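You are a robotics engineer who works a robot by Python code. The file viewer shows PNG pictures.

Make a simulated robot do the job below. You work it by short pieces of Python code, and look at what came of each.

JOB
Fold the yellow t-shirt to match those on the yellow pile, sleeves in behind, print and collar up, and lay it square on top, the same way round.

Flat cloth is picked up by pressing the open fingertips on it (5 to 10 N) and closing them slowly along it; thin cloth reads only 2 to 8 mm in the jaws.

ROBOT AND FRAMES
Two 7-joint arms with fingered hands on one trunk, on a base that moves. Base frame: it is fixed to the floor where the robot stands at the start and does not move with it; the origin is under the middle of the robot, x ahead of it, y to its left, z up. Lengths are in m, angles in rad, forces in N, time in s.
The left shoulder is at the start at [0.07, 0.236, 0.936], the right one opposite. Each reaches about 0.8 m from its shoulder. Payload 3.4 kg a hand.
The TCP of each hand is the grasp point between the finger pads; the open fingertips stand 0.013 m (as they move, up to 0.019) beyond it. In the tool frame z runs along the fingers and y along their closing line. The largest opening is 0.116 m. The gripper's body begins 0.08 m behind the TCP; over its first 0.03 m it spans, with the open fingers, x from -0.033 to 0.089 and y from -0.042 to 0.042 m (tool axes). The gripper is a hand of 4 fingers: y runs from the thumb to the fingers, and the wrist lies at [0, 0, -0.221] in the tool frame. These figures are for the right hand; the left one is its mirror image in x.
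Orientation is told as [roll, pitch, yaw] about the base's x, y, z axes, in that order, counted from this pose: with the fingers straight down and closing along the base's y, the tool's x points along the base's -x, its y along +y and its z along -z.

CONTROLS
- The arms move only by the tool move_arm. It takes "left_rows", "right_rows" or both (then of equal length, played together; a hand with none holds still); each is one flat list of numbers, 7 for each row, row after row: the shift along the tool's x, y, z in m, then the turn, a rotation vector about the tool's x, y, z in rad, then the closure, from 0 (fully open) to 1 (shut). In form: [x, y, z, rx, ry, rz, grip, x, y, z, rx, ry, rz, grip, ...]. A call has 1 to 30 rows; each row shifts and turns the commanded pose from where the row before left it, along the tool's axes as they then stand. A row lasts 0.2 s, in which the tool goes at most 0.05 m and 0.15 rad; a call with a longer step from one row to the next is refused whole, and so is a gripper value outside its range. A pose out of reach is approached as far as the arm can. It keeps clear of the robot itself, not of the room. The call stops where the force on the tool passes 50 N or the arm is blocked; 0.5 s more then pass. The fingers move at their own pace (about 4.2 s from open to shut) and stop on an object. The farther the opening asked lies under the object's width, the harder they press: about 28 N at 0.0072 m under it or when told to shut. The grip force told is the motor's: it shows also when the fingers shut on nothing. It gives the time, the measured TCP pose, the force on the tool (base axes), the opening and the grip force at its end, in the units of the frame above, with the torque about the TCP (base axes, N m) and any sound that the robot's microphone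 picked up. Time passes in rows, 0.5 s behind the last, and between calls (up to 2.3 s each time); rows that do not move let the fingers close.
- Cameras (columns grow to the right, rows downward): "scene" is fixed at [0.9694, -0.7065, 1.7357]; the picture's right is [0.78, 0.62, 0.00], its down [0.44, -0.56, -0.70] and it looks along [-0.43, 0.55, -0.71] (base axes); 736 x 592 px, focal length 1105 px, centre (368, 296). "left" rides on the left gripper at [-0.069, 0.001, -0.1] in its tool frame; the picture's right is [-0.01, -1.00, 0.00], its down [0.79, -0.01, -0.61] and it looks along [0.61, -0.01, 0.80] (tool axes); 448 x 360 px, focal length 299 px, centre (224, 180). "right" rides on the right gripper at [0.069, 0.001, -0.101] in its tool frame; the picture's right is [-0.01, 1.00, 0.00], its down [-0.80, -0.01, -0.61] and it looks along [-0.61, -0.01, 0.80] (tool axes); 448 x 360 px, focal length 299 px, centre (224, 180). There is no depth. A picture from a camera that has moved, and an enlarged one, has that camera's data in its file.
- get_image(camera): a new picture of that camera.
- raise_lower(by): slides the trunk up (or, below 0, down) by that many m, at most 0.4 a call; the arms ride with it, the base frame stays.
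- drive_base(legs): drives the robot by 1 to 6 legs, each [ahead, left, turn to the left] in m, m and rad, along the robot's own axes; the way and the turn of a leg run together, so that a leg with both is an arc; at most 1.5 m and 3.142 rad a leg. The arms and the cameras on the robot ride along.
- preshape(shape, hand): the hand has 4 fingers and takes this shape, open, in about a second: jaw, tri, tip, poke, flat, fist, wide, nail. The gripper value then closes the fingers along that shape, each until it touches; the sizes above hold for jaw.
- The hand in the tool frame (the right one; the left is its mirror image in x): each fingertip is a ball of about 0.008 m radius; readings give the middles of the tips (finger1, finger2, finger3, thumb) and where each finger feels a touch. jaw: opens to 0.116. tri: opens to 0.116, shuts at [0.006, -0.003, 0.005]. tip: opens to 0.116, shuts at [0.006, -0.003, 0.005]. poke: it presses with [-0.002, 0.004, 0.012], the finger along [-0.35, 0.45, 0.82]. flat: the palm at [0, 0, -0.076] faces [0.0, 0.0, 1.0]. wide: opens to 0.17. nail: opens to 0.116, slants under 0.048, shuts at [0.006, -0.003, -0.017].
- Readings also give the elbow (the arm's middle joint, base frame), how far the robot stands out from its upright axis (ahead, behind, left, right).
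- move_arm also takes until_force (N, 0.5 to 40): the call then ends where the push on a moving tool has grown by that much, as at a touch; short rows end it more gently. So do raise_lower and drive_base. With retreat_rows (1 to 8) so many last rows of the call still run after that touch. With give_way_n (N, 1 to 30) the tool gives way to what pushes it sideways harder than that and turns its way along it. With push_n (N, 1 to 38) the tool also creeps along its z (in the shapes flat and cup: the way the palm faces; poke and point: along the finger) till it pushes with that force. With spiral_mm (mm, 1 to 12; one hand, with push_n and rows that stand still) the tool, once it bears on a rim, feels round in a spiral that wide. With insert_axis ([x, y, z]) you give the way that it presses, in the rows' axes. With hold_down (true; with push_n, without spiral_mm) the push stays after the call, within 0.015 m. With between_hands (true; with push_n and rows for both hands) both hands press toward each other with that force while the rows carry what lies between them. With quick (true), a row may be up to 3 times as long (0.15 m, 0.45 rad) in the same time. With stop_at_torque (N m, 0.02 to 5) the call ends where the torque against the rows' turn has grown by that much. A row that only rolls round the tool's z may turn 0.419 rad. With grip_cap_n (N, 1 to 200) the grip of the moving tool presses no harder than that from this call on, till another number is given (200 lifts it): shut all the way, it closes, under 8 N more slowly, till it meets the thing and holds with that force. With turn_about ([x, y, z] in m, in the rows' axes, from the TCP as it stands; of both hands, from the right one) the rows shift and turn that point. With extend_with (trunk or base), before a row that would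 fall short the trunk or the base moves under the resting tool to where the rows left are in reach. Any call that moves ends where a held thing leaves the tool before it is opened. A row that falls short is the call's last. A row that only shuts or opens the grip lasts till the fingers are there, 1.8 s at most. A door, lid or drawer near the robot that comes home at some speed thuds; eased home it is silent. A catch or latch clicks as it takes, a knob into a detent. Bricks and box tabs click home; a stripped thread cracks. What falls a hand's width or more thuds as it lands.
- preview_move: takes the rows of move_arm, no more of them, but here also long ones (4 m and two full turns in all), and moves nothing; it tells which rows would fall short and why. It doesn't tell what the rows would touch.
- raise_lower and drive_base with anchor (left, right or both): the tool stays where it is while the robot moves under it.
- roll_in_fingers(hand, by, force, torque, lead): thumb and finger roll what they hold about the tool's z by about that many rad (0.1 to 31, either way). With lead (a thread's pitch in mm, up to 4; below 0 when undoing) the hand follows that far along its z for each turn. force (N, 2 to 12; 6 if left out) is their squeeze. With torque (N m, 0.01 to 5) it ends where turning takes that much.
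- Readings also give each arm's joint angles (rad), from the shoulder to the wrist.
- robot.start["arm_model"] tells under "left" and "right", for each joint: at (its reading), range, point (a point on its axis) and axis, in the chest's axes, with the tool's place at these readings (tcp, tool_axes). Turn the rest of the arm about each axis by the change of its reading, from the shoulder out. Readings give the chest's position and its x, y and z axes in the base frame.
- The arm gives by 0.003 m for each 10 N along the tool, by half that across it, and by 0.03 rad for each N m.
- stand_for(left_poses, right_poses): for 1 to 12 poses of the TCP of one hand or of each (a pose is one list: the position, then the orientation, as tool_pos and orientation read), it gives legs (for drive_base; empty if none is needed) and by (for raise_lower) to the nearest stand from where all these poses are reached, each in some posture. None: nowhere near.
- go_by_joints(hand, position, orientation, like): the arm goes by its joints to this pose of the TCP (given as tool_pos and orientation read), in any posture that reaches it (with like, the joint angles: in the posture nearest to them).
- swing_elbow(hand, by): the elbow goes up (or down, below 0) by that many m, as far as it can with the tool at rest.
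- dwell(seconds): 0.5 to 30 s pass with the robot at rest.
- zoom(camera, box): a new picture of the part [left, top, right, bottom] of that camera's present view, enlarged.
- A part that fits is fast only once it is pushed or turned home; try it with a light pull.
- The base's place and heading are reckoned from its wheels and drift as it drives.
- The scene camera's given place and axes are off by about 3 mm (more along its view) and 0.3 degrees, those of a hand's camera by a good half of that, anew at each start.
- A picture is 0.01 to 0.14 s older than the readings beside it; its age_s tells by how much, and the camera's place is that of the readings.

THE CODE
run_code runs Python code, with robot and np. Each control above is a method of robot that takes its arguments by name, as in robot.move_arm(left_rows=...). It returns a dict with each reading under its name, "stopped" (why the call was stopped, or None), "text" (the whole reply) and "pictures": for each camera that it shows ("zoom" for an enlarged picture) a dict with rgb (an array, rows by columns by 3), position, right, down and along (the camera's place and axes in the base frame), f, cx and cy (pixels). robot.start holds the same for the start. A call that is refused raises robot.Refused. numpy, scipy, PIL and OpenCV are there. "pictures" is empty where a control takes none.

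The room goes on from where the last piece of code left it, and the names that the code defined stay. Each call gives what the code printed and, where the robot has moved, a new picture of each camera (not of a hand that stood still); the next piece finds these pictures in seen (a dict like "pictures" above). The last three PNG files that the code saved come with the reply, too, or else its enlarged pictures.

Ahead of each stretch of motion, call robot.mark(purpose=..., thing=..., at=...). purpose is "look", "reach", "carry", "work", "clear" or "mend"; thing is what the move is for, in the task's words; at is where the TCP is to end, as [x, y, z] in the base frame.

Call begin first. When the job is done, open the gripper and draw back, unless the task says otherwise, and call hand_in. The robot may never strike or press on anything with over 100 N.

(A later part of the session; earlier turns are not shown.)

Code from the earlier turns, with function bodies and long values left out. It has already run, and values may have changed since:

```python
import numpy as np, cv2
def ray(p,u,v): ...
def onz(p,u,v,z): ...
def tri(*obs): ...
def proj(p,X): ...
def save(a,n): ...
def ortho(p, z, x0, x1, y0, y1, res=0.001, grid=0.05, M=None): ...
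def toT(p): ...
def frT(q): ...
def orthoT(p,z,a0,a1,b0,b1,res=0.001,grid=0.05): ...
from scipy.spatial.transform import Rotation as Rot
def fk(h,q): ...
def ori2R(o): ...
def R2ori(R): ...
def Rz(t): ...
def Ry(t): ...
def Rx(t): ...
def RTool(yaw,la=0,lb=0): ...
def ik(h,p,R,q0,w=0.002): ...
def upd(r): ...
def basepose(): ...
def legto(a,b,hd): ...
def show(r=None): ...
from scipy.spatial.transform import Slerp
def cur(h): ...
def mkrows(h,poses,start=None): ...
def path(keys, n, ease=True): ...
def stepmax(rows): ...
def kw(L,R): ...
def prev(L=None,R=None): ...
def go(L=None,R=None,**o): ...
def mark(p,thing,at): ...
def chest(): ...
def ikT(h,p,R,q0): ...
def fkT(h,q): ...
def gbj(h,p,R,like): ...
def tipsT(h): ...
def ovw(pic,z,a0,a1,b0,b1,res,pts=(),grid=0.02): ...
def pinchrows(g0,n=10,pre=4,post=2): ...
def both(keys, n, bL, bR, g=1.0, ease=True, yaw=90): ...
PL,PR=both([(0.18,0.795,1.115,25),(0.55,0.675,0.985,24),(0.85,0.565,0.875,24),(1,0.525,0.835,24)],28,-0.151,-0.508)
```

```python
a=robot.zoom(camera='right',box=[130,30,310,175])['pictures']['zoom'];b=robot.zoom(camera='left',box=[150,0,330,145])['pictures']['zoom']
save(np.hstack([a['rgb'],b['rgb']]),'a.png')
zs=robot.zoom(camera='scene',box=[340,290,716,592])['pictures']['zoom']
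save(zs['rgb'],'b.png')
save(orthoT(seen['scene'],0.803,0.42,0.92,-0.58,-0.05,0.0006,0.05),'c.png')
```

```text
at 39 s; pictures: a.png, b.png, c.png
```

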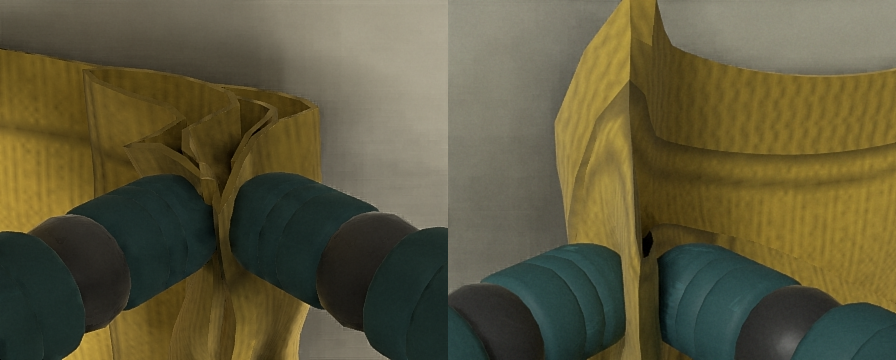

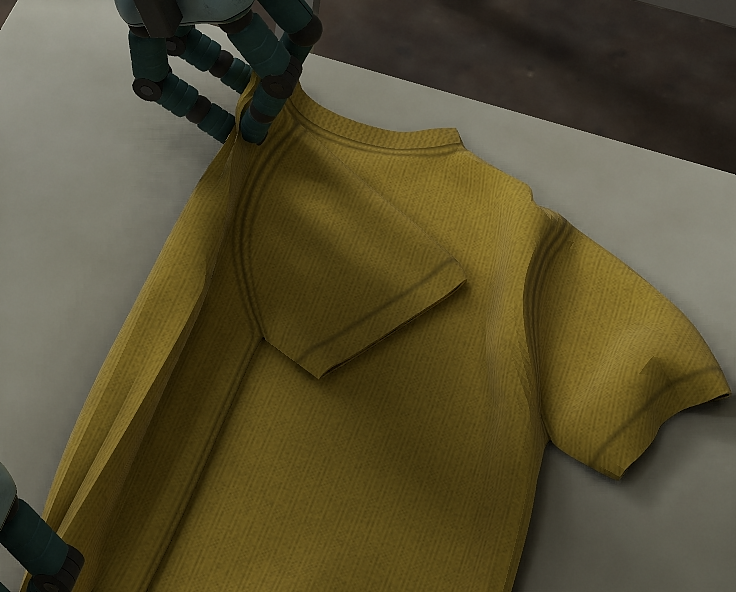

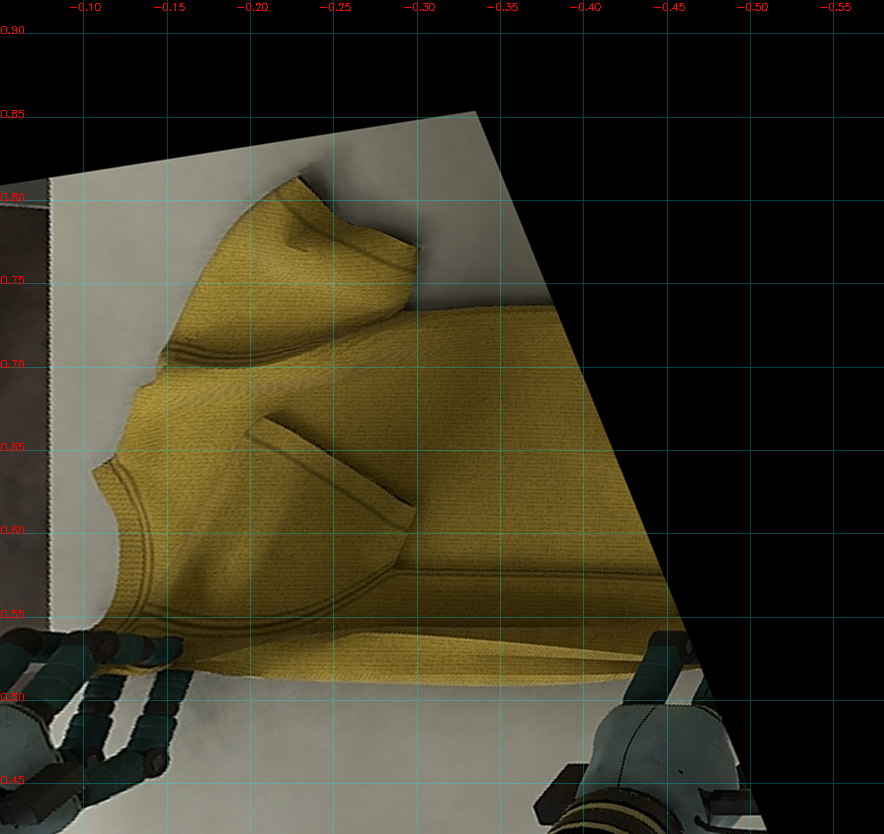

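```python
mark('work','yellow t-shirt: draw the first crease flat',[0.475,-0.151,0.82])
r=upd(robot.drive_base(legs=[[-0.10,0,0]],anchor='both'));show()
for ae,la in ((0.47,42),(0.47,37),(0.47,32)):
    PL,PR=both([(0.6,0.492,0.829,24+(la-24)*0.6),(1,ae,0.820,la)],8,-0.151,-0.508)
    d=kw(PL,PR);t=robot.preview_move(**d)['text'];print(ae,la,[l[:160] for l in t.split('\n') if 'fingertips' not in l])
```

```text
t 41.4 stopped None base [ 0.087 -0.329  1.087] chest z 1.2463
left T [ 0.5253 -0.1517  0.8349] zdir [ 0.41  0.   -0.91] xdir [ 0.01 -1.    0.  ] F [-0.9 -1.2  0. ] w 0.0143 gf 28.1 q [1.447, 0.787, -2.147, 2.018, -2.478, 0.993, 1.621]
right T [ 0.5264 -0.5072  0.8353] zdir [ 0.41 -0.   -0.91] xdir [ 0. -1.  0.] F [-0.7 -0.2 -0.6] w 0.0137 gf 28.0 q [1.155, 0.937, -1.827, 2.054, -2.552, 1.107, 1.463]
0.47 42 ['left hand would fall short: row 5, 6, 7, 8 (row 5: joint 5 at its end (1 is at the shoulder); short by 0.007 m and 0.035 rad; another posture of the arm reaches', 'right hand would fall short: row 5, 6, 7, 8 (row 5: joint 3, 5 at its end (1 is at the shoulder); short by 0.008 m and 0.052 rad; another posture of the arm rea']
0.47 37 ['left hand would fall short: row 6, 7, 8 (row 6: joint 3, 5 at its end (1 is at the shoulder); short by 0.005 m and 0.017 rad; another posture of the arm reaches', 'right hand would fall short: row 5, 6, 7, 8 (row 5: joint 5 at its end (1 is at the shoulder); short by 0.005 m and 0.017 rad; another posture of the arm reache']
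0.47 32 ['right hand would fall short: row 8 (row 8: joint 3, 5 at its end (1 is at the shoulder); short by 0.005 m and 0.017 rad; another posture of the arm reaches the ']
at 41 s; pictures: scene
```

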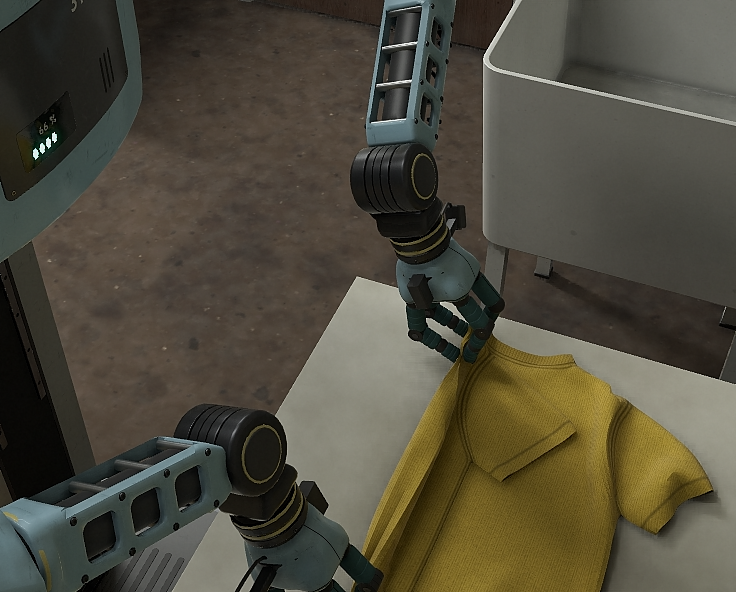

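```python
PL,PR=both([(0.6,0.495,0.830,28),(1,0.476,0.823,30)],8,-0.150,-0.508)
r=go(PL,PR)
a=robot.zoom(camera='right',box=[130,30,310,175])['pictures']['zoom'];b=robot.zoom(camera='left',box=[150,0,330,145])['pictures']['zoom']
save(np.hstack([a['rgb'],b['rgb']]),'a.png')
zs=robot.zoom(camera='scene',box=[320,290,696,592])['pictures']['zoom']
save(zs['rgb'],'b.png')
save(orthoT(robot.get_image(camera='scene')['pictures']['scene'],0.803,0.40,0.88,-0.58,-0.05,0.0006,0.05),'c.png')
```

```text
t 43.6 stopped None base [ 0.087 -0.329  1.087] chest z 1.2461
left T [ 0.4754 -0.1497  0.8232] zdir [ 0.5   0.   -0.87] xdir [ 0. -1. -0.] F [ 0.3 -1.9 -0.4] w 0.0143 gf 27.9 q [1.319, 0.855, -2.19, 2.176, -2.838, 1.114, 1.824]
right T [ 0.4756 -0.508   0.8236] zdir [ 0.5  -0.   -0.87] xdir [-0. -1.  0.] F [-0.6 -0.1 -0.4] w 0.0137 gf 28.3 q [1.318, 0.911, -2.206, 2.208, -2.866, 1.124, 1.854]
at 44 s; pictures: scene, right, left, a.png, b.png, c.png
```

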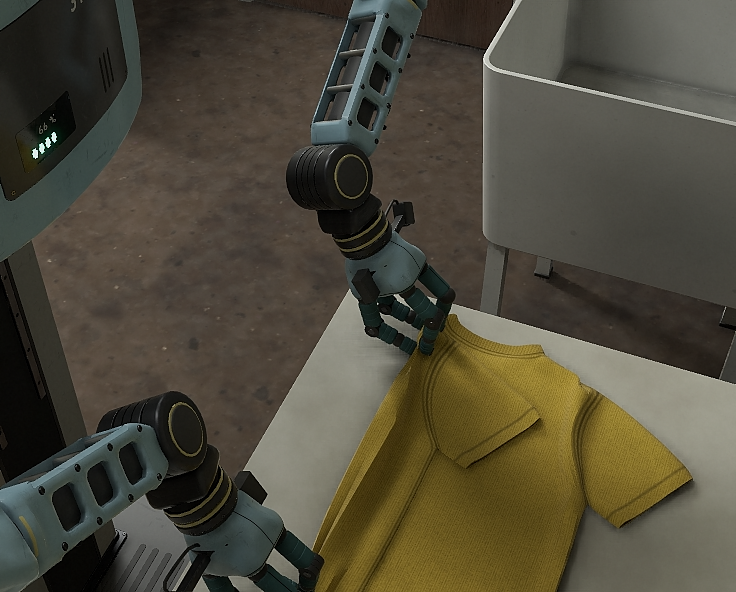

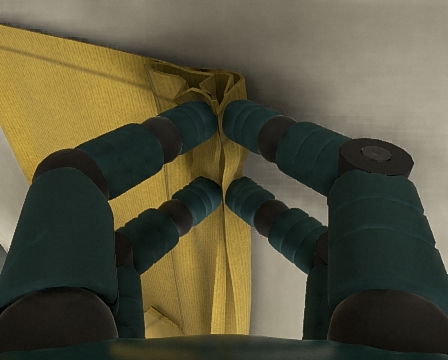

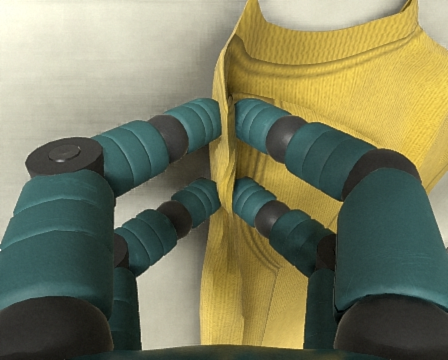

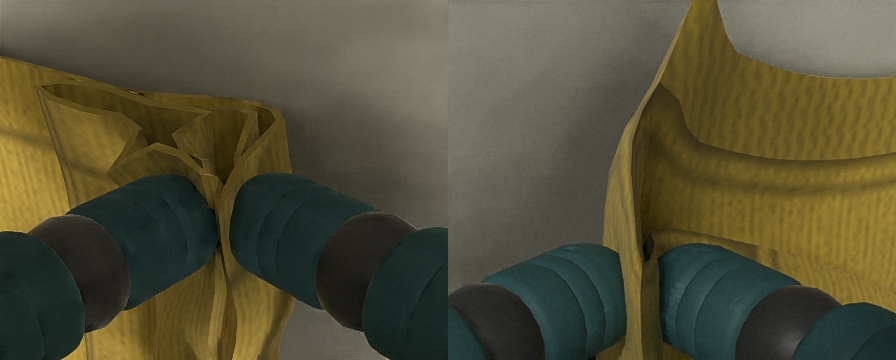

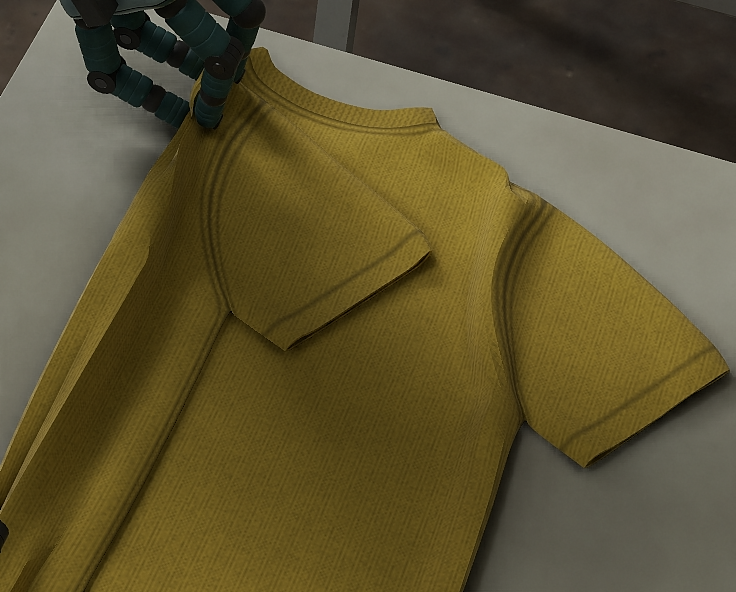

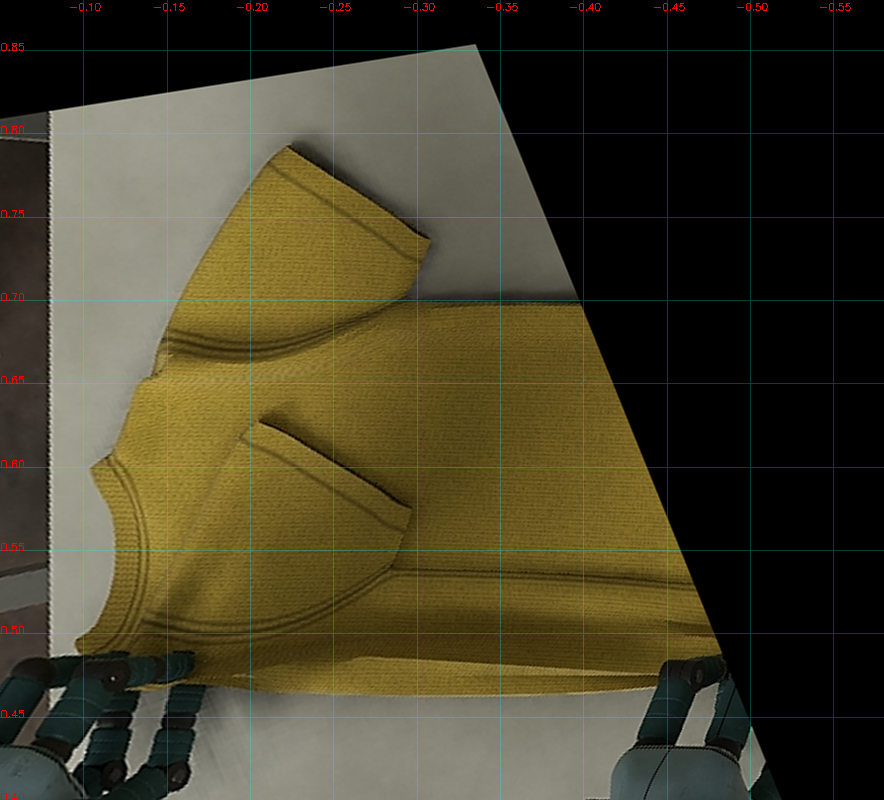

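```python
mark('clear','yellow t-shirt: let go of the first crease',[0.468,-0.151,0.83])
def hold(h,gs,dp=(0,0,0),R1=None):
    p,R=cur(h);n=len(gs)
    S=Slerp([0,1],Rot.from_matrix([R,R if R1 is None else R1]))
    return [(p+np.array(dp)*(i+1)/n,S((i+1)/n).as_matrix(),g) for i,g in enumerate(gs)]
gs=list(np.linspace(0.92,0.65,7))+[0.65]
r=go(hold('left',gs,(-0.008,0,0.008),RTool(90,25)),hold('right',gs,(-0.008,0,0.008),RTool(90,25)))
def sc(box=[320,290,696,592]):
    zs=robot.zoom(camera='scene',box=box)['pictures']['zoom'];save(zs['rgb'],'b.png');return zs
sc();
```

```text
t 45.8 stopped None base [ 0.087 -0.329  1.087] chest z 1.247
left T [ 0.4679 -0.1501  0.8311] zdir [ 0.42  0.   -0.91] xdir [-0. -1. -0.] F [-0.1 -1.3 -0.9] w 0.0406 gf 0.1 q [1.382, 0.864, -2.189, 2.196, -2.676, 1.093, 1.751]
right T [ 0.4676 -0.5079  0.8314] zdir [ 0.42 -0.   -0.91] xdir [ 0. -1.  0.] F [-0.6 -0.3 -0.3] w 0.0406 gf 0.0 q [1.365, 0.929, -2.19, 2.231, -2.709, 1.108, 1.765]
at 46 s; pictures: scene, right, left, b.png
```

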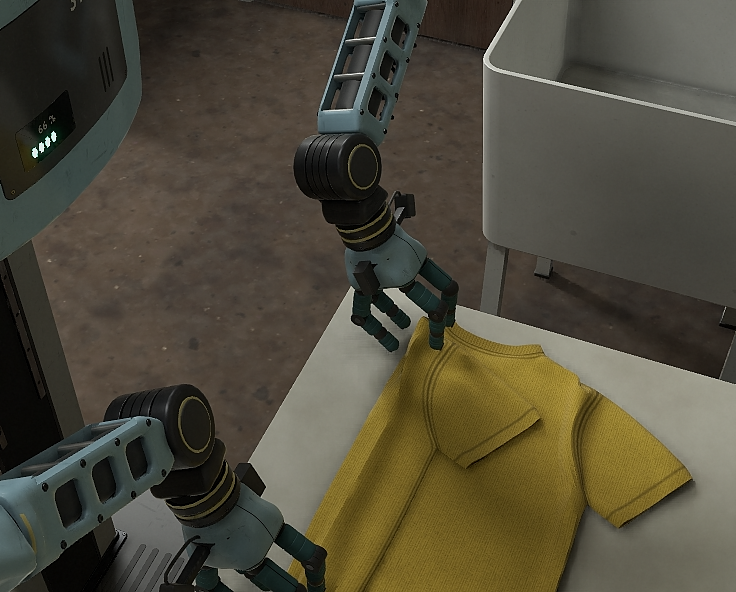

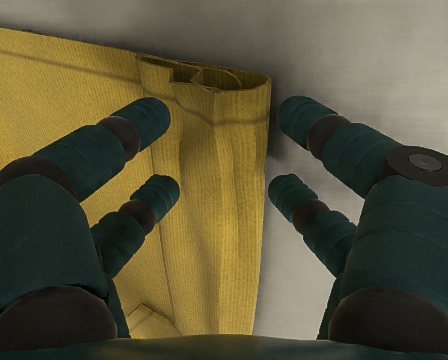

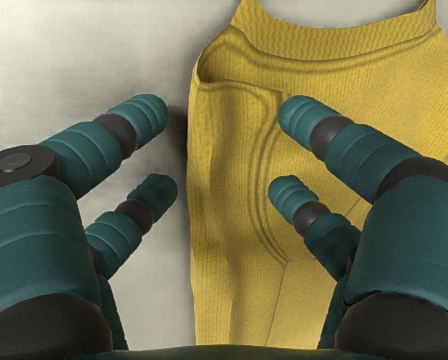

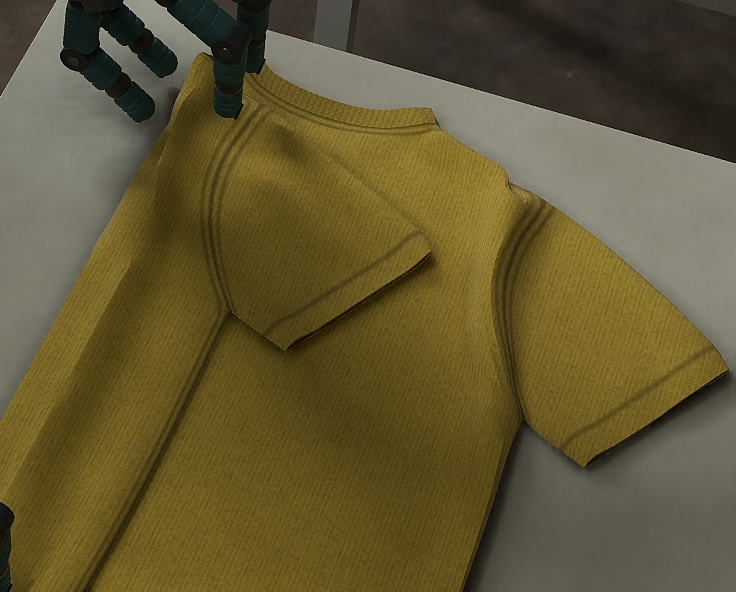

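```python
mark('reach','yellow t-shirt: far sleeve and far hem corner',[0.755,-0.225,0.815])
pL,RL=cur('left');pR,RR=cur('right')
PL=path([(0,pL,RL,0.65),(0.3,pL+[0.005,0,0.05],RTool(90,18),0.65),(1,[0.635,-0.215,0.93],RTool(90),0.65)],10)
PR=path([(0,pR,RR,0.65),(0.3,pR+[0.005,0,0.05],RTool(90,18),0.65),(1,[0.565,-0.51,0.93],RTool(90),0.65)],10)
print({k:stepmax(v) for k,v in kw(PL,PR).items()})
r=go(PL,PR)
Lb=r['pictures']['left'];Rb=r['pictures']['right'];Sb=r['pictures']['scene']
r=upd(robot.drive_base(legs=[[0.10,0,0]]));show()
Lc=r['pictures']['left'];Rc=r['pictures']['right'];Sc=r['pictures']['scene']
save(np.hstack([orthoT(Lb,0.805,0.40,0.85,-0.58,-0.05,0.001),orthoT(Rb,0.805,0.40,0.85,-0.58,-0.05,0.001)]),'a.png')
save(np.hstack([orthoT(Lc,0.805,0.40,0.85,-0.58,-0.05,0.001),orthoT(Rc,0.805,0.40,0.85,-0.58,-0.05,0.001)]),'b.png')
save(np.hstack([orthoT(Sb,0.805,0.40,0.85,-0.58,-0.05,0.001),orthoT(Sc,0.805,0.40,0.85,-0.58,-0.05,0.001)]),'c.png')
```

```text
{'left_rows': (np.float64(0.0361), np.float64(0.057)), 'right_rows': (np.float64(0.0197), np.float64(0.057))}
t 49.2 stopped None base [ 0.087 -0.329  1.087] chest z 1.2466
left T [ 0.6345 -0.215   0.9305] zdir [ 0.  0. -1.] xdir [-0. -1. -0.] F [-0.2  0.2 -0.3] w 0.0406 gf 0.1 q [1.553, 0.354, -1.852, 1.225, -1.492, 1.293, 0.84]
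right T [ 0.565  -0.5103  0.9298] zdir [-0.  0. -1.] xdir [ 0. -1. -0.] F [0.3 0.1 0. ] w 0.0406 gf 0.0 q [1.635, 0.784, -1.939, 1.744, -1.581, 1.241, 0.976]
Traceback (most recent call last):
  File "code28", line 8, in <module>
    Lb=r['pictures']['left'];Rb=r['pictures']['right'];Sb=r['pictures']['scene']
       ~~~~~~~~~~~~~^^^^^^^^
KeyError: 'left'
at 49 s; pictures: scene, right, left
```

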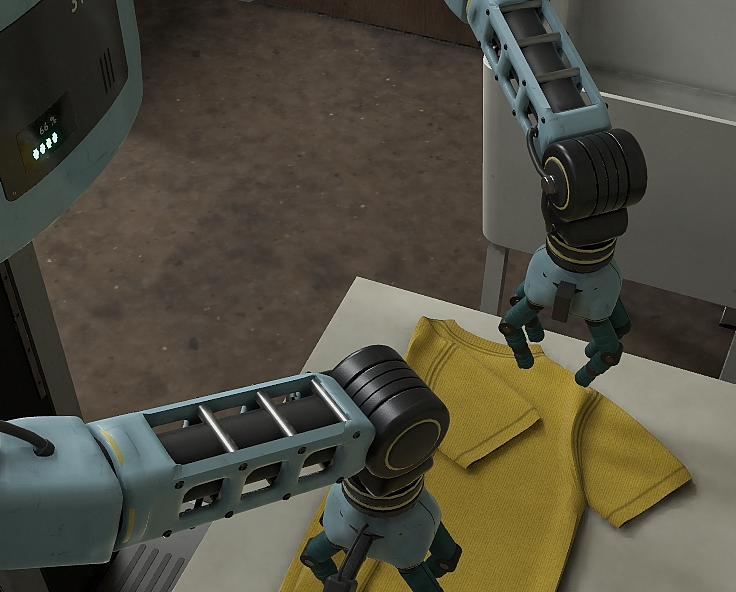

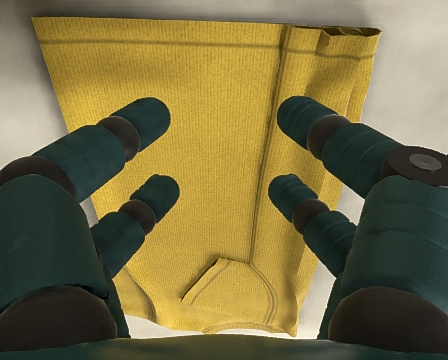

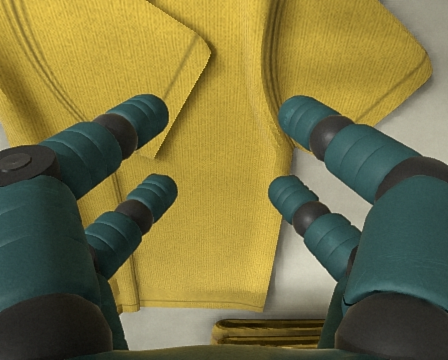

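```python
def pic(c): return robot.get_image(camera=c)['pictures'][c]
Lb,Rb,Sb=seen['left'],seen['right'],seen['scene']
r=upd(robot.drive_base(legs=[[0.10,0,0]]));show()
Lc,Rc,Sc=pic('left'),pic('right'),pic('scene')
save(np.hstack([orthoT(Lb,0.805,0.40,0.85,-0.60,-0.05,0.001),orthoT(Rb,0.805,0.40,0.85,-0.60,-0.05,0.001)]),'a.png')
save(np.hstack([orthoT(Lc,0.805,0.40,0.85,-0.60,-0.05,0.001),orthoT(Rc,0.805,0.40,0.85,-0.60,-0.05,0.001)]),'b.png')
save(np.hstack([orthoT(Sb,0.805,0.40,0.85,-0.60,-0.05,0.001),orthoT(Sc,0.805,0.40,0.85,-0.60,-0.05,0.001)]),'c.png')
```

```text
t 50.9 stopped None base [ 0.184 -0.326  1.545] chest z 1.2466
left T [ 0.7334 -0.211   0.9295] zdir [-0.  0. -1.] xdir [ 0. -1. -0.] F [-0.3 -0.  -0.1] w 0.0406 gf 0.0 q [1.552, 0.354, -1.852, 1.222, -1.492, 1.293, 0.838]
right T [ 0.6651 -0.5066  0.9289] zdir [-0.  0. -1.] xdir [ 0.01 -1.   -0.  ] F [ 0.1  0.5 -0.4] w 0.0406 gf 0.0 q [1.634, 0.782, -1.937, 1.742, -1.581, 1.243, 0.974]
at 51 s; pictures: scene, right, left, a.png, b.png, c.png
```

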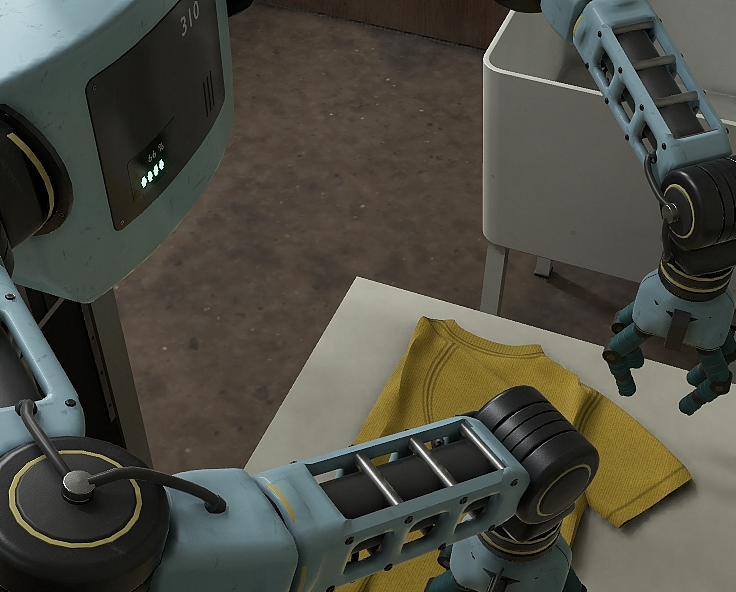

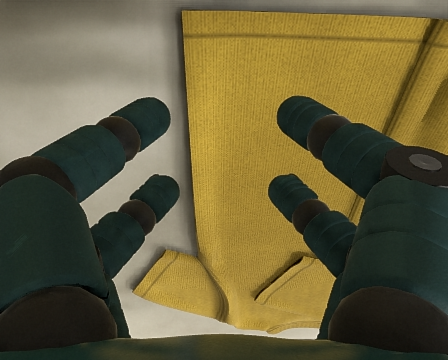

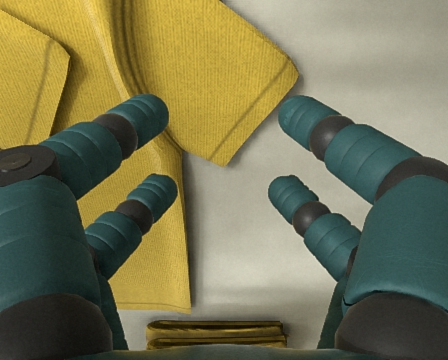

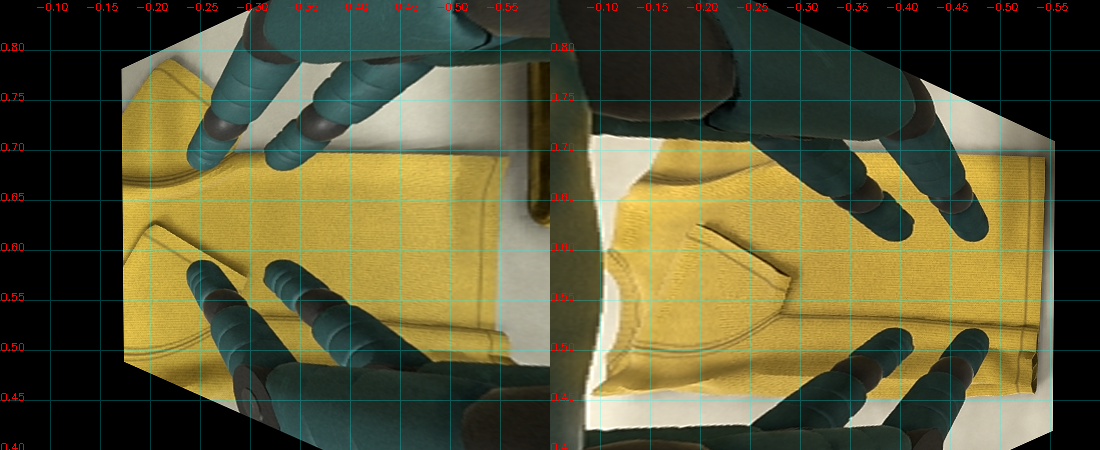

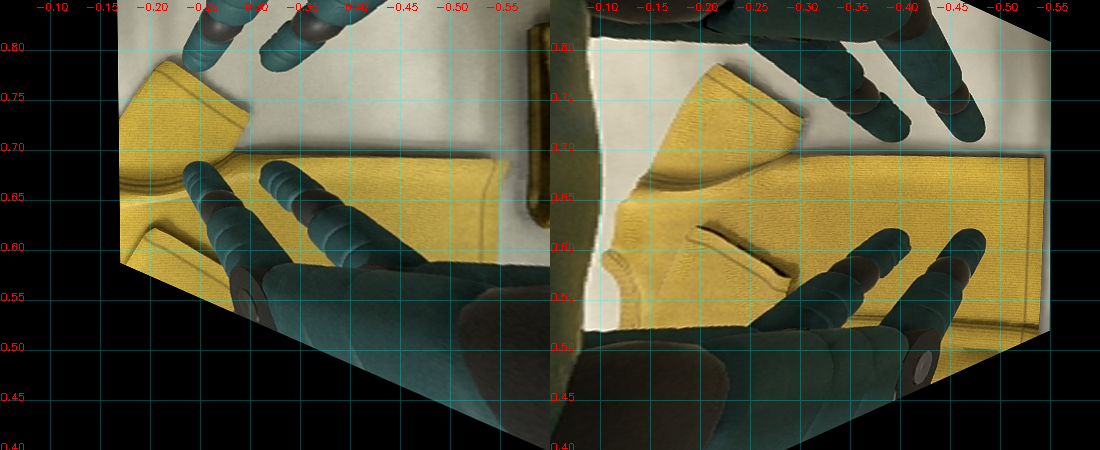

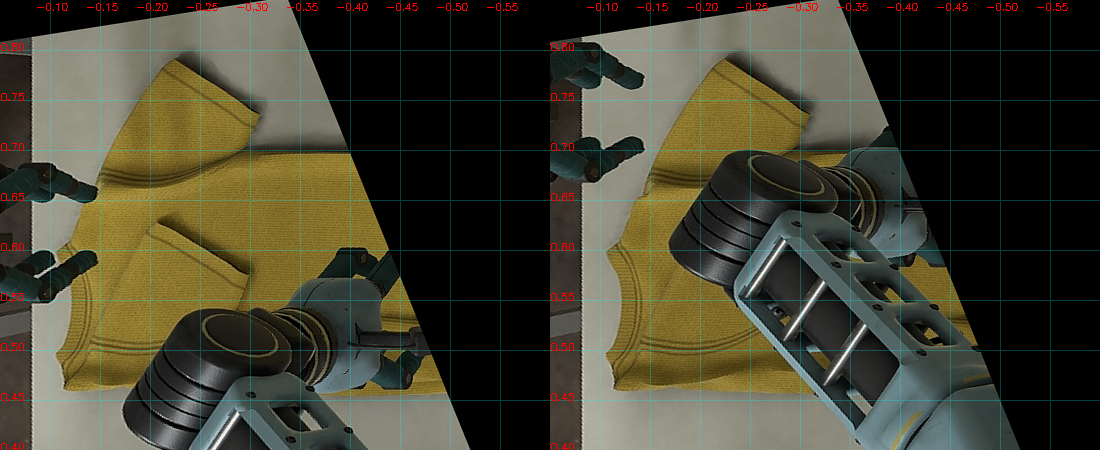

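```python
g0=0.71
pL,RL=cur('left');pR,RR=cur('right')
tL=np.array([0.732,-0.233,0.83]);tR=np.array([0.664,-0.508,0.83])
PL=path([(0,pL,RL,0.65),(0.5,(pL+tL)/2+[0,-0.006,0],RTool(90),g0),(1,tL,RTool(90),g0)],7);PR=path([(0,pR,RR,0.65),(0.5,(pR+tR)/2,RTool(90),g0),(1,tR,RTool(90),g0)],7)
prev(PL+[(tL-[0,0,0.02],RTool(90),g0)],PR+[(tR-[0,0,0.02],RTool(90),g0)])
r=go(PL,PR)
save(np.hstack([ovw(pic('left'),0.804,0.62,0.82,-0.36,-0.14,0.0005,tipsT('left')),ovw(pic('right'),0.804,0.56,0.76,-0.6,-0.38,0.0005,tipsT('right'))]),'a.png')
```

```text
{'left_rows': (np.float64(0.02), np.float64(0.001)), 'right_rows': (np.float64(0.02), np.float64(0.002))}
every row is in reach
left fingertips at the last pose, as now bent (base frame): [[0.735, -0.008, 0.807], [0.746, -0.045, 0.806], [0.799, -0.029, 0.806], [0.789, 0.007, 0.806]]
right fingertips at the last pose, as now bent (base frame): [[0.757, -0.327, 0.807], [0.746, -0.29, 0.807], [0.8, -0.275, 0.806], [0.811, -0.31, 0.806]]
t 52.9 stopped None base [ 0.184 -0.326  1.545] chest z 1.2466
left T [ 0.7312 -0.2332  0.8305] zdir [ 0.  0. -1.] xdir [ 0. -1. -0.] F [ 0.2 -0.4  0.2] w 0.0339 gf 0.1 q [1.349, 0.187, -1.895, 0.965, -1.552, 1.145, 0.787]
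right T [ 0.6627 -0.5079  0.8303] zdir [-0.  0. -1.] xdir [ 0.01 -1.   -0.  ] F [0.1 0.2 0. ] w 0.0333 gf 0.1 q [1.433, 0.689, -1.991, 1.576, -1.696, 1.061, 0.963]
at 53 s; pictures: scene, right, left, a.png
```

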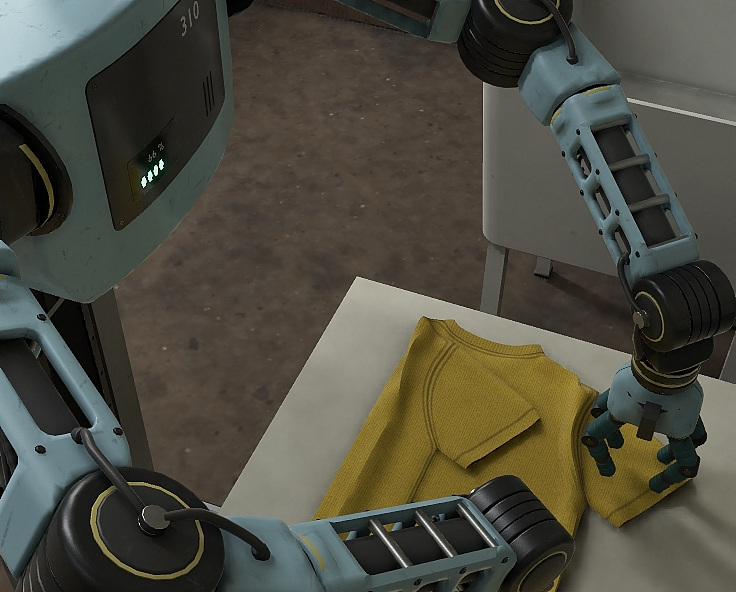

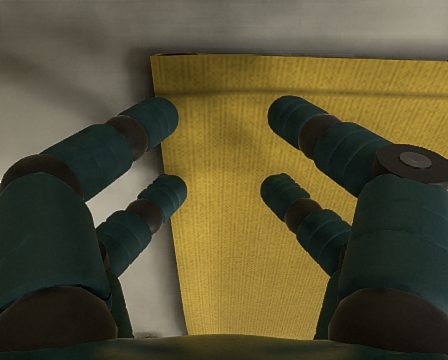

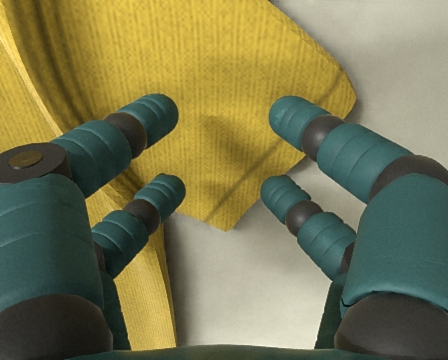

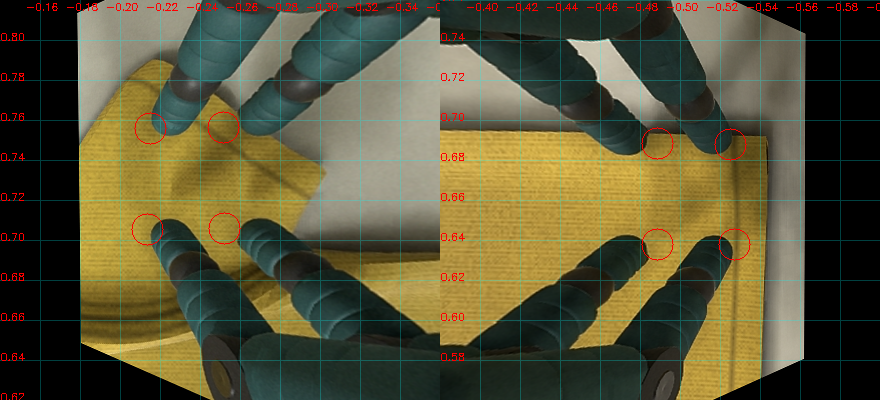

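```python
pL,RL=cur('left');pR,RR=cur('right')
tL=np.array([0.732,-0.231,0.8165]);tR=np.array([0.6615,-0.509,0.8165])
PL=path([(0,pL,RL,g0),(1,tL,RTool(90),g0)],3,False);PR=path([(0,pR,RR,g0),(1,tR,RTool(90),g0)],3,False)
r=go(PL,PR,until_force=4)
def pinchrows(g0,n=10,pre=5,post=2,dy=0.0):
    out=[(0,0,0,0,0,0,g0)]*pre+[(0,dy/n,0,0,0,0,g) for g in np.linspace(g0,1,n+1)[1:]]+[(0,0,0,0,0,0,1.0)]*post
    return [float(x) for row in out for x in row]
mark('work','yellow t-shirt: pinch the far sleeve and hem corner',[0.72,-0.231,0.813])
rows=pinchrows(g0,dy=0.012)
r=upd(robot.move_arm(left_rows=rows,right_rows=rows,push_n=7));show()
a=robot.zoom(camera='right',box=[130,30,310,175])['pictures']['zoom'];b=robot.zoom(camera='left',box=[130,60,350,237])['pictures']['zoom']
save(np.hstack([a['rgb'],b['rgb']]),'a.png')
```

```text
t 54.0 stopped None base [ 0.184 -0.326  1.545] chest z 1.2466
left T [ 0.732  -0.2312  0.8167] zdir [ 0.  0. -1.] xdir [-0.01 -1.   -0.  ] F [ 0.1 -0.3  0.1] w 0.0342 gf 0.1 q [1.318, 0.168, -1.897, 0.913, -1.553, 1.127, 0.75]
right T [ 0.662  -0.5088  0.8169] zdir [ 0. -0. -1.] xdir [-0. -1.  0.] F [-0.3  0.3  0.2] w 0.0333 gf 0.1 q [1.405, 0.672, -2.0, 1.548, -1.714, 1.04, 0.976]
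t 57.8 stopped None base [ 0.184 -0.326  1.545] chest z 1.2467
left T [ 0.7208 -0.2311  0.8127] zdir [ 0.01  0.   -1.  ] xdir [-0.01 -1.   -0.  ] F [ 2.3 -0.4  6.2] w 0.0137 gf 28.6 q [1.321, 0.199, -1.911, 0.988, -1.576, 1.108, 0.803]
right T [ 0.6503 -0.5088  0.8123] zdir [ 0. -0. -1.] xdir [-0.01 -1.    0.  ] F [2.4 0.  6.2] w 0.014 gf 28.1 q [1.396, 0.691, -2.009, 1.592, -1.749, 1.026, 1.012]
at 58 s; pictures: scene, right, left, a.png
```

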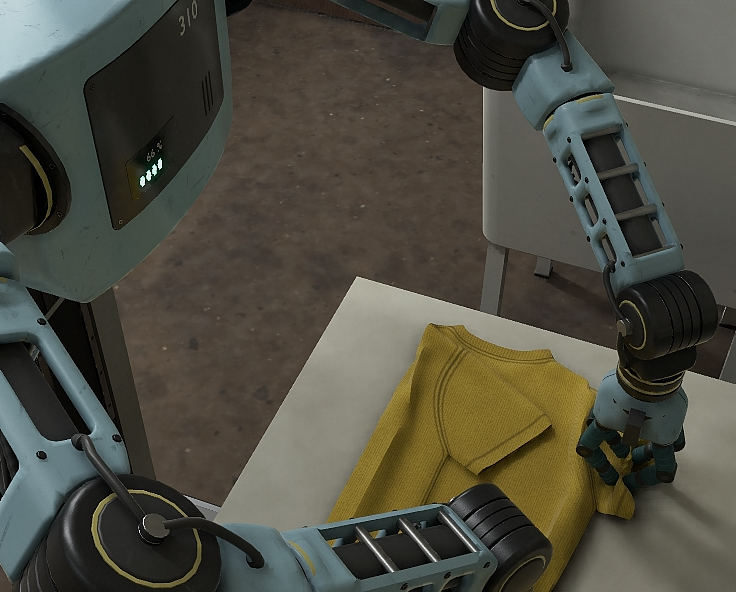

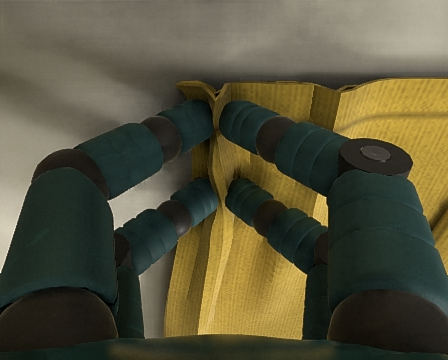

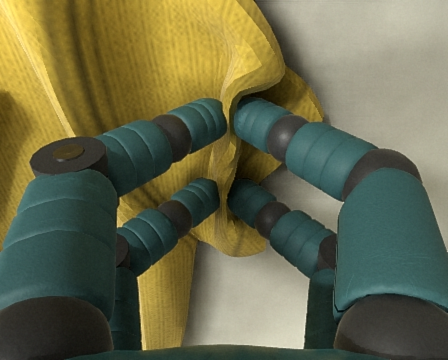

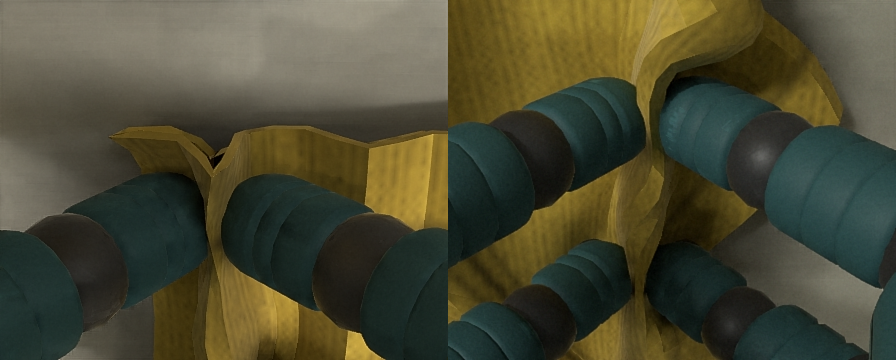

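```python
S_=seen['scene']
pL,RL=cur('left');pR,RR=cur('right')
PL=path([(0,pL,RL,1),(0.3,[0.70,-0.229,0.862],RTool(90,3),1),(0.65,[0.635,-0.226,0.888],RTool(90,10),1),(1,[0.585,-0.224,0.866],RTool(90,17),1)],15)
PR=path([(0,pR,RR,1),(0.3,[0.648,-0.509,0.84],RTool(90,3),1),(0.65,[0.63,-0.508,0.856],RTool(90,10),1),(1,[0.613,-0.507,0.85],RTool(90,17),1)],15)
prev(PL+[([0.555,-0.224,0.84],RTool(90,22),1)],PR+[([0.60,-0.507,0.836],RTool(90,22),1)])
mark('work','yellow t-shirt: fold the second side and sleeve in',[0.56,-0.224,0.842])
r=go(PL,PR)
S2=pic('scene')
save(np.hstack([orthoT(S_,0.805,0.40,0.85,-0.60,-0.05,0.001),orthoT(S2,0.805,0.40,0.85,-0.60,-0.05,0.001)]),'c.png');sc();
```

```text
{'left_rows': (np.float64(0.0397), np.float64(0.087)), 'right_rows': (np.float64(0.0191), np.float64(0.087))}
every row is in reach
left fingertips at the last pose, as now bent (base frame): [[0.584, -0.043, 0.835], [0.594, -0.08, 0.833], [0.608, -0.075, 0.839], [0.599, -0.038, 0.84]]
right fingertips at the last pose, as now bent (base frame): [[0.718, -0.338, 0.83], [0.707, -0.302, 0.83], [0.721, -0.297, 0.835], [0.732, -0.332, 0.835]]
t 61.6 stopped None base [ 0.184 -0.326  1.545] chest z 1.2473
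left T [ 0.5844 -0.2236  0.8644] zdir [ 0.29 -0.   -0.96] xdir [-0. -1.  0.] F [ 0.4 -0.4 -0.4] w 0.0134 gf 27.6 q [1.522, 0.571, -2.1, 2.059, -2.22, 1.122, 1.695]
right T [ 0.6124 -0.5074  0.8475] zdir [ 0.29 -0.   -0.96] xdir [ 0. -1.  0.] F [-0.1 -0.4 -0.2] w 0.0137 gf 28.0 q [1.457, 0.895, -2.086, 2.061, -2.286, 1.031, 1.468]
at 62 s; pictures: scene, right, left, c.png, b.png
```

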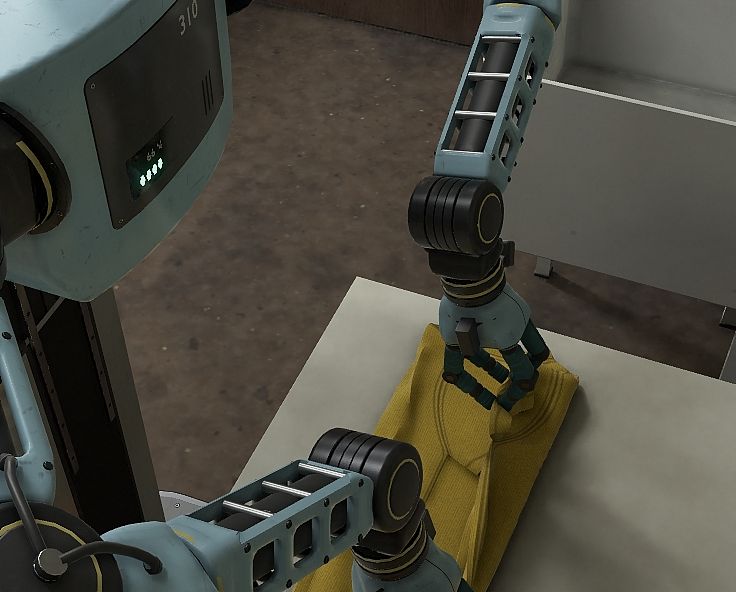

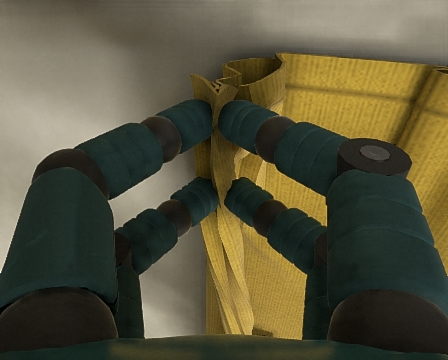

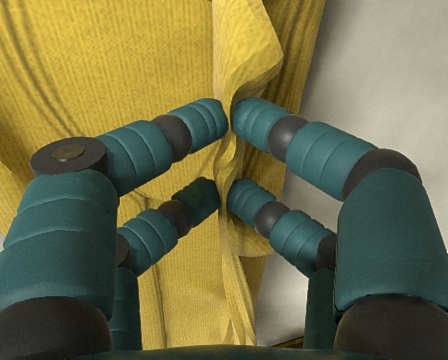

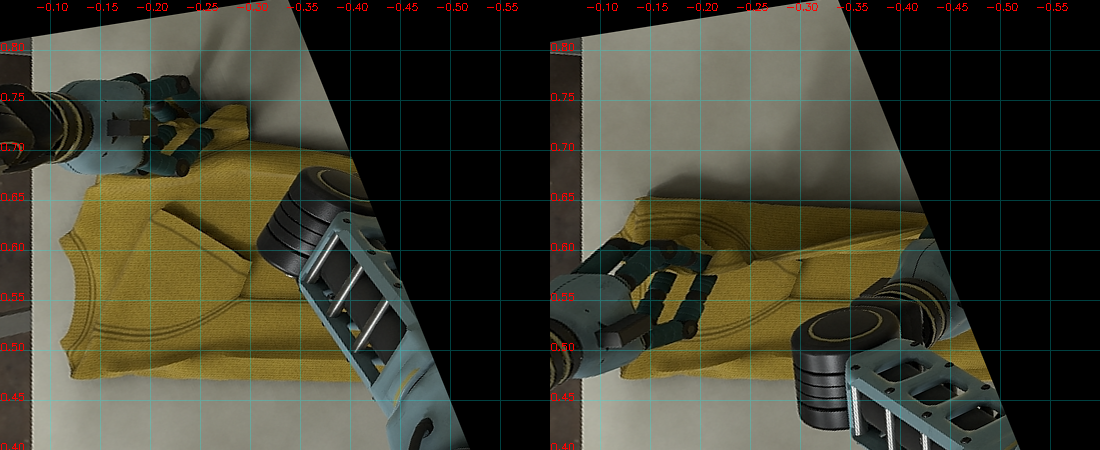

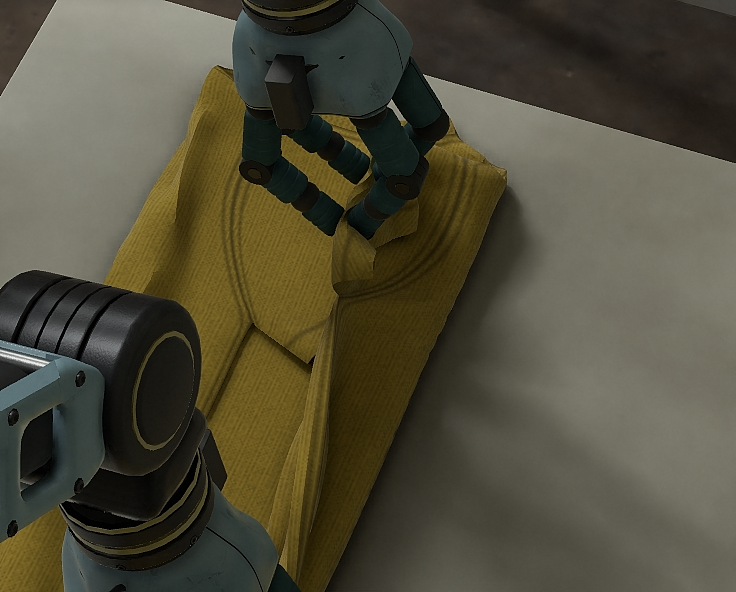

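```python
save(np.hstack([ovw(seen['left'],0.812,0.44,0.70,-0.42,-0.14,0.0006,tipsT('left')),ovw(seen['right'],0.812,0.44,0.70,-0.58,-0.30,0.0006,tipsT('right'))]),'a.png')
a=robot.zoom(camera='right',box=[170,30,330,160])['pictures']['zoom'];b=robot.zoom(camera='right',box=[150,170,350,330])['pictures']['zoom']
save(np.hstack([a['rgb'],b['rgb']]),'b.png')
```

```text
at 62 s; pictures: a.png, b.png
```

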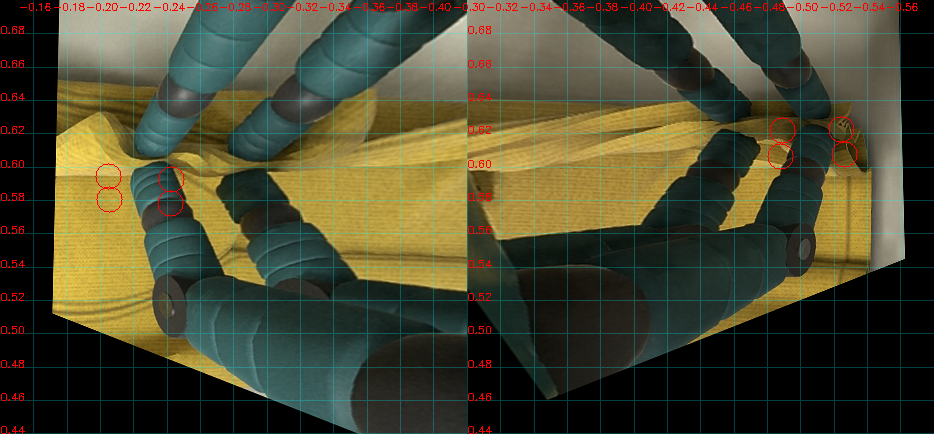

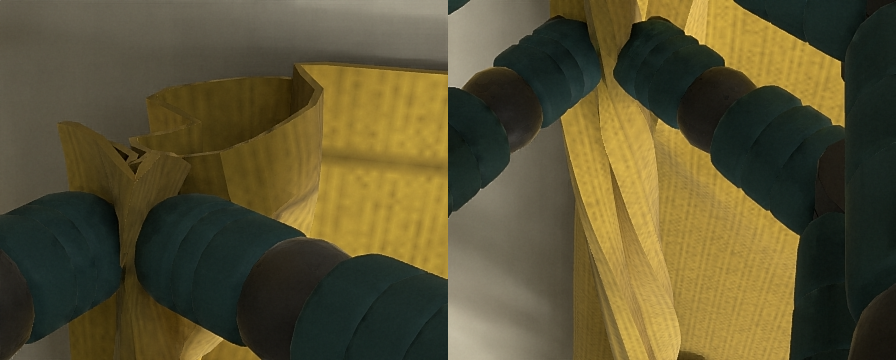

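```python
pL,RL=cur('left');pR,RR=cur('right')
PL=path([(0,pL,RL,1),(1,[0.562,-0.224,0.842],RTool(90,22),1)],5)
PR=path([(0,pR,RR,1),(1,[0.603,-0.507,0.838],RTool(90,27),1)],5)
gs=list(np.linspace(0.92,0.70,6))
PL+=[(np.array([0.562-0.002*(i+1),-0.224,0.842+0.0005*(i+1)]),RTool(90,22),g) for i,g in enumerate(gs)]
PR+=[(np.array([0.603-0.0025*(i+1),-0.507,0.838+0.0003*(i+1)]),RTool(90,27),g) for i,g in enumerate(gs)]
prev(PL,PR)
r=go(PL,PR);sc();
```

```text
{'left_rows': (np.float64(0.0081), np.float64(0.024)), 'right_rows': (np.float64(0.0034), np.float64(0.045))}
every row is in reach
left fingertips at the last pose, as now bent (base frame): [[0.581, -0.044, 0.841], [0.59, -0.081, 0.839], [0.604, -0.077, 0.845], [0.595, -0.04, 0.846]]
right fingertips at the last pose, as now bent (base frame): [[0.707, -0.34, 0.836], [0.696, -0.304, 0.835], [0.71, -0.3, 0.842], [0.721, -0.335, 0.842]]
t 64.3 stopped None base [ 0.184 -0.326  1.545] chest z 1.2473
left T [ 0.5494 -0.2242  0.8442] zdir [ 0.37 -0.   -0.93] xdir [ 0. -1.  0.] F [ 0.1 -0.7 -0.2] w 0.0339 gf 0.0 q [1.428, 0.565, -2.157, 2.162, -2.494, 1.206, 1.897]
right T [ 0.5884 -0.5065  0.8395] zdir [ 0.46  0.   -0.89] xdir [ 0. -1. -0.] F [-0.  -0.5 -0.4] w 0.0344 gf 0.0 q [1.339, 0.949, -2.119, 2.201, -2.707, 1.1, 1.716]
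at 64 s; pictures: scene, right, left, b.png
```

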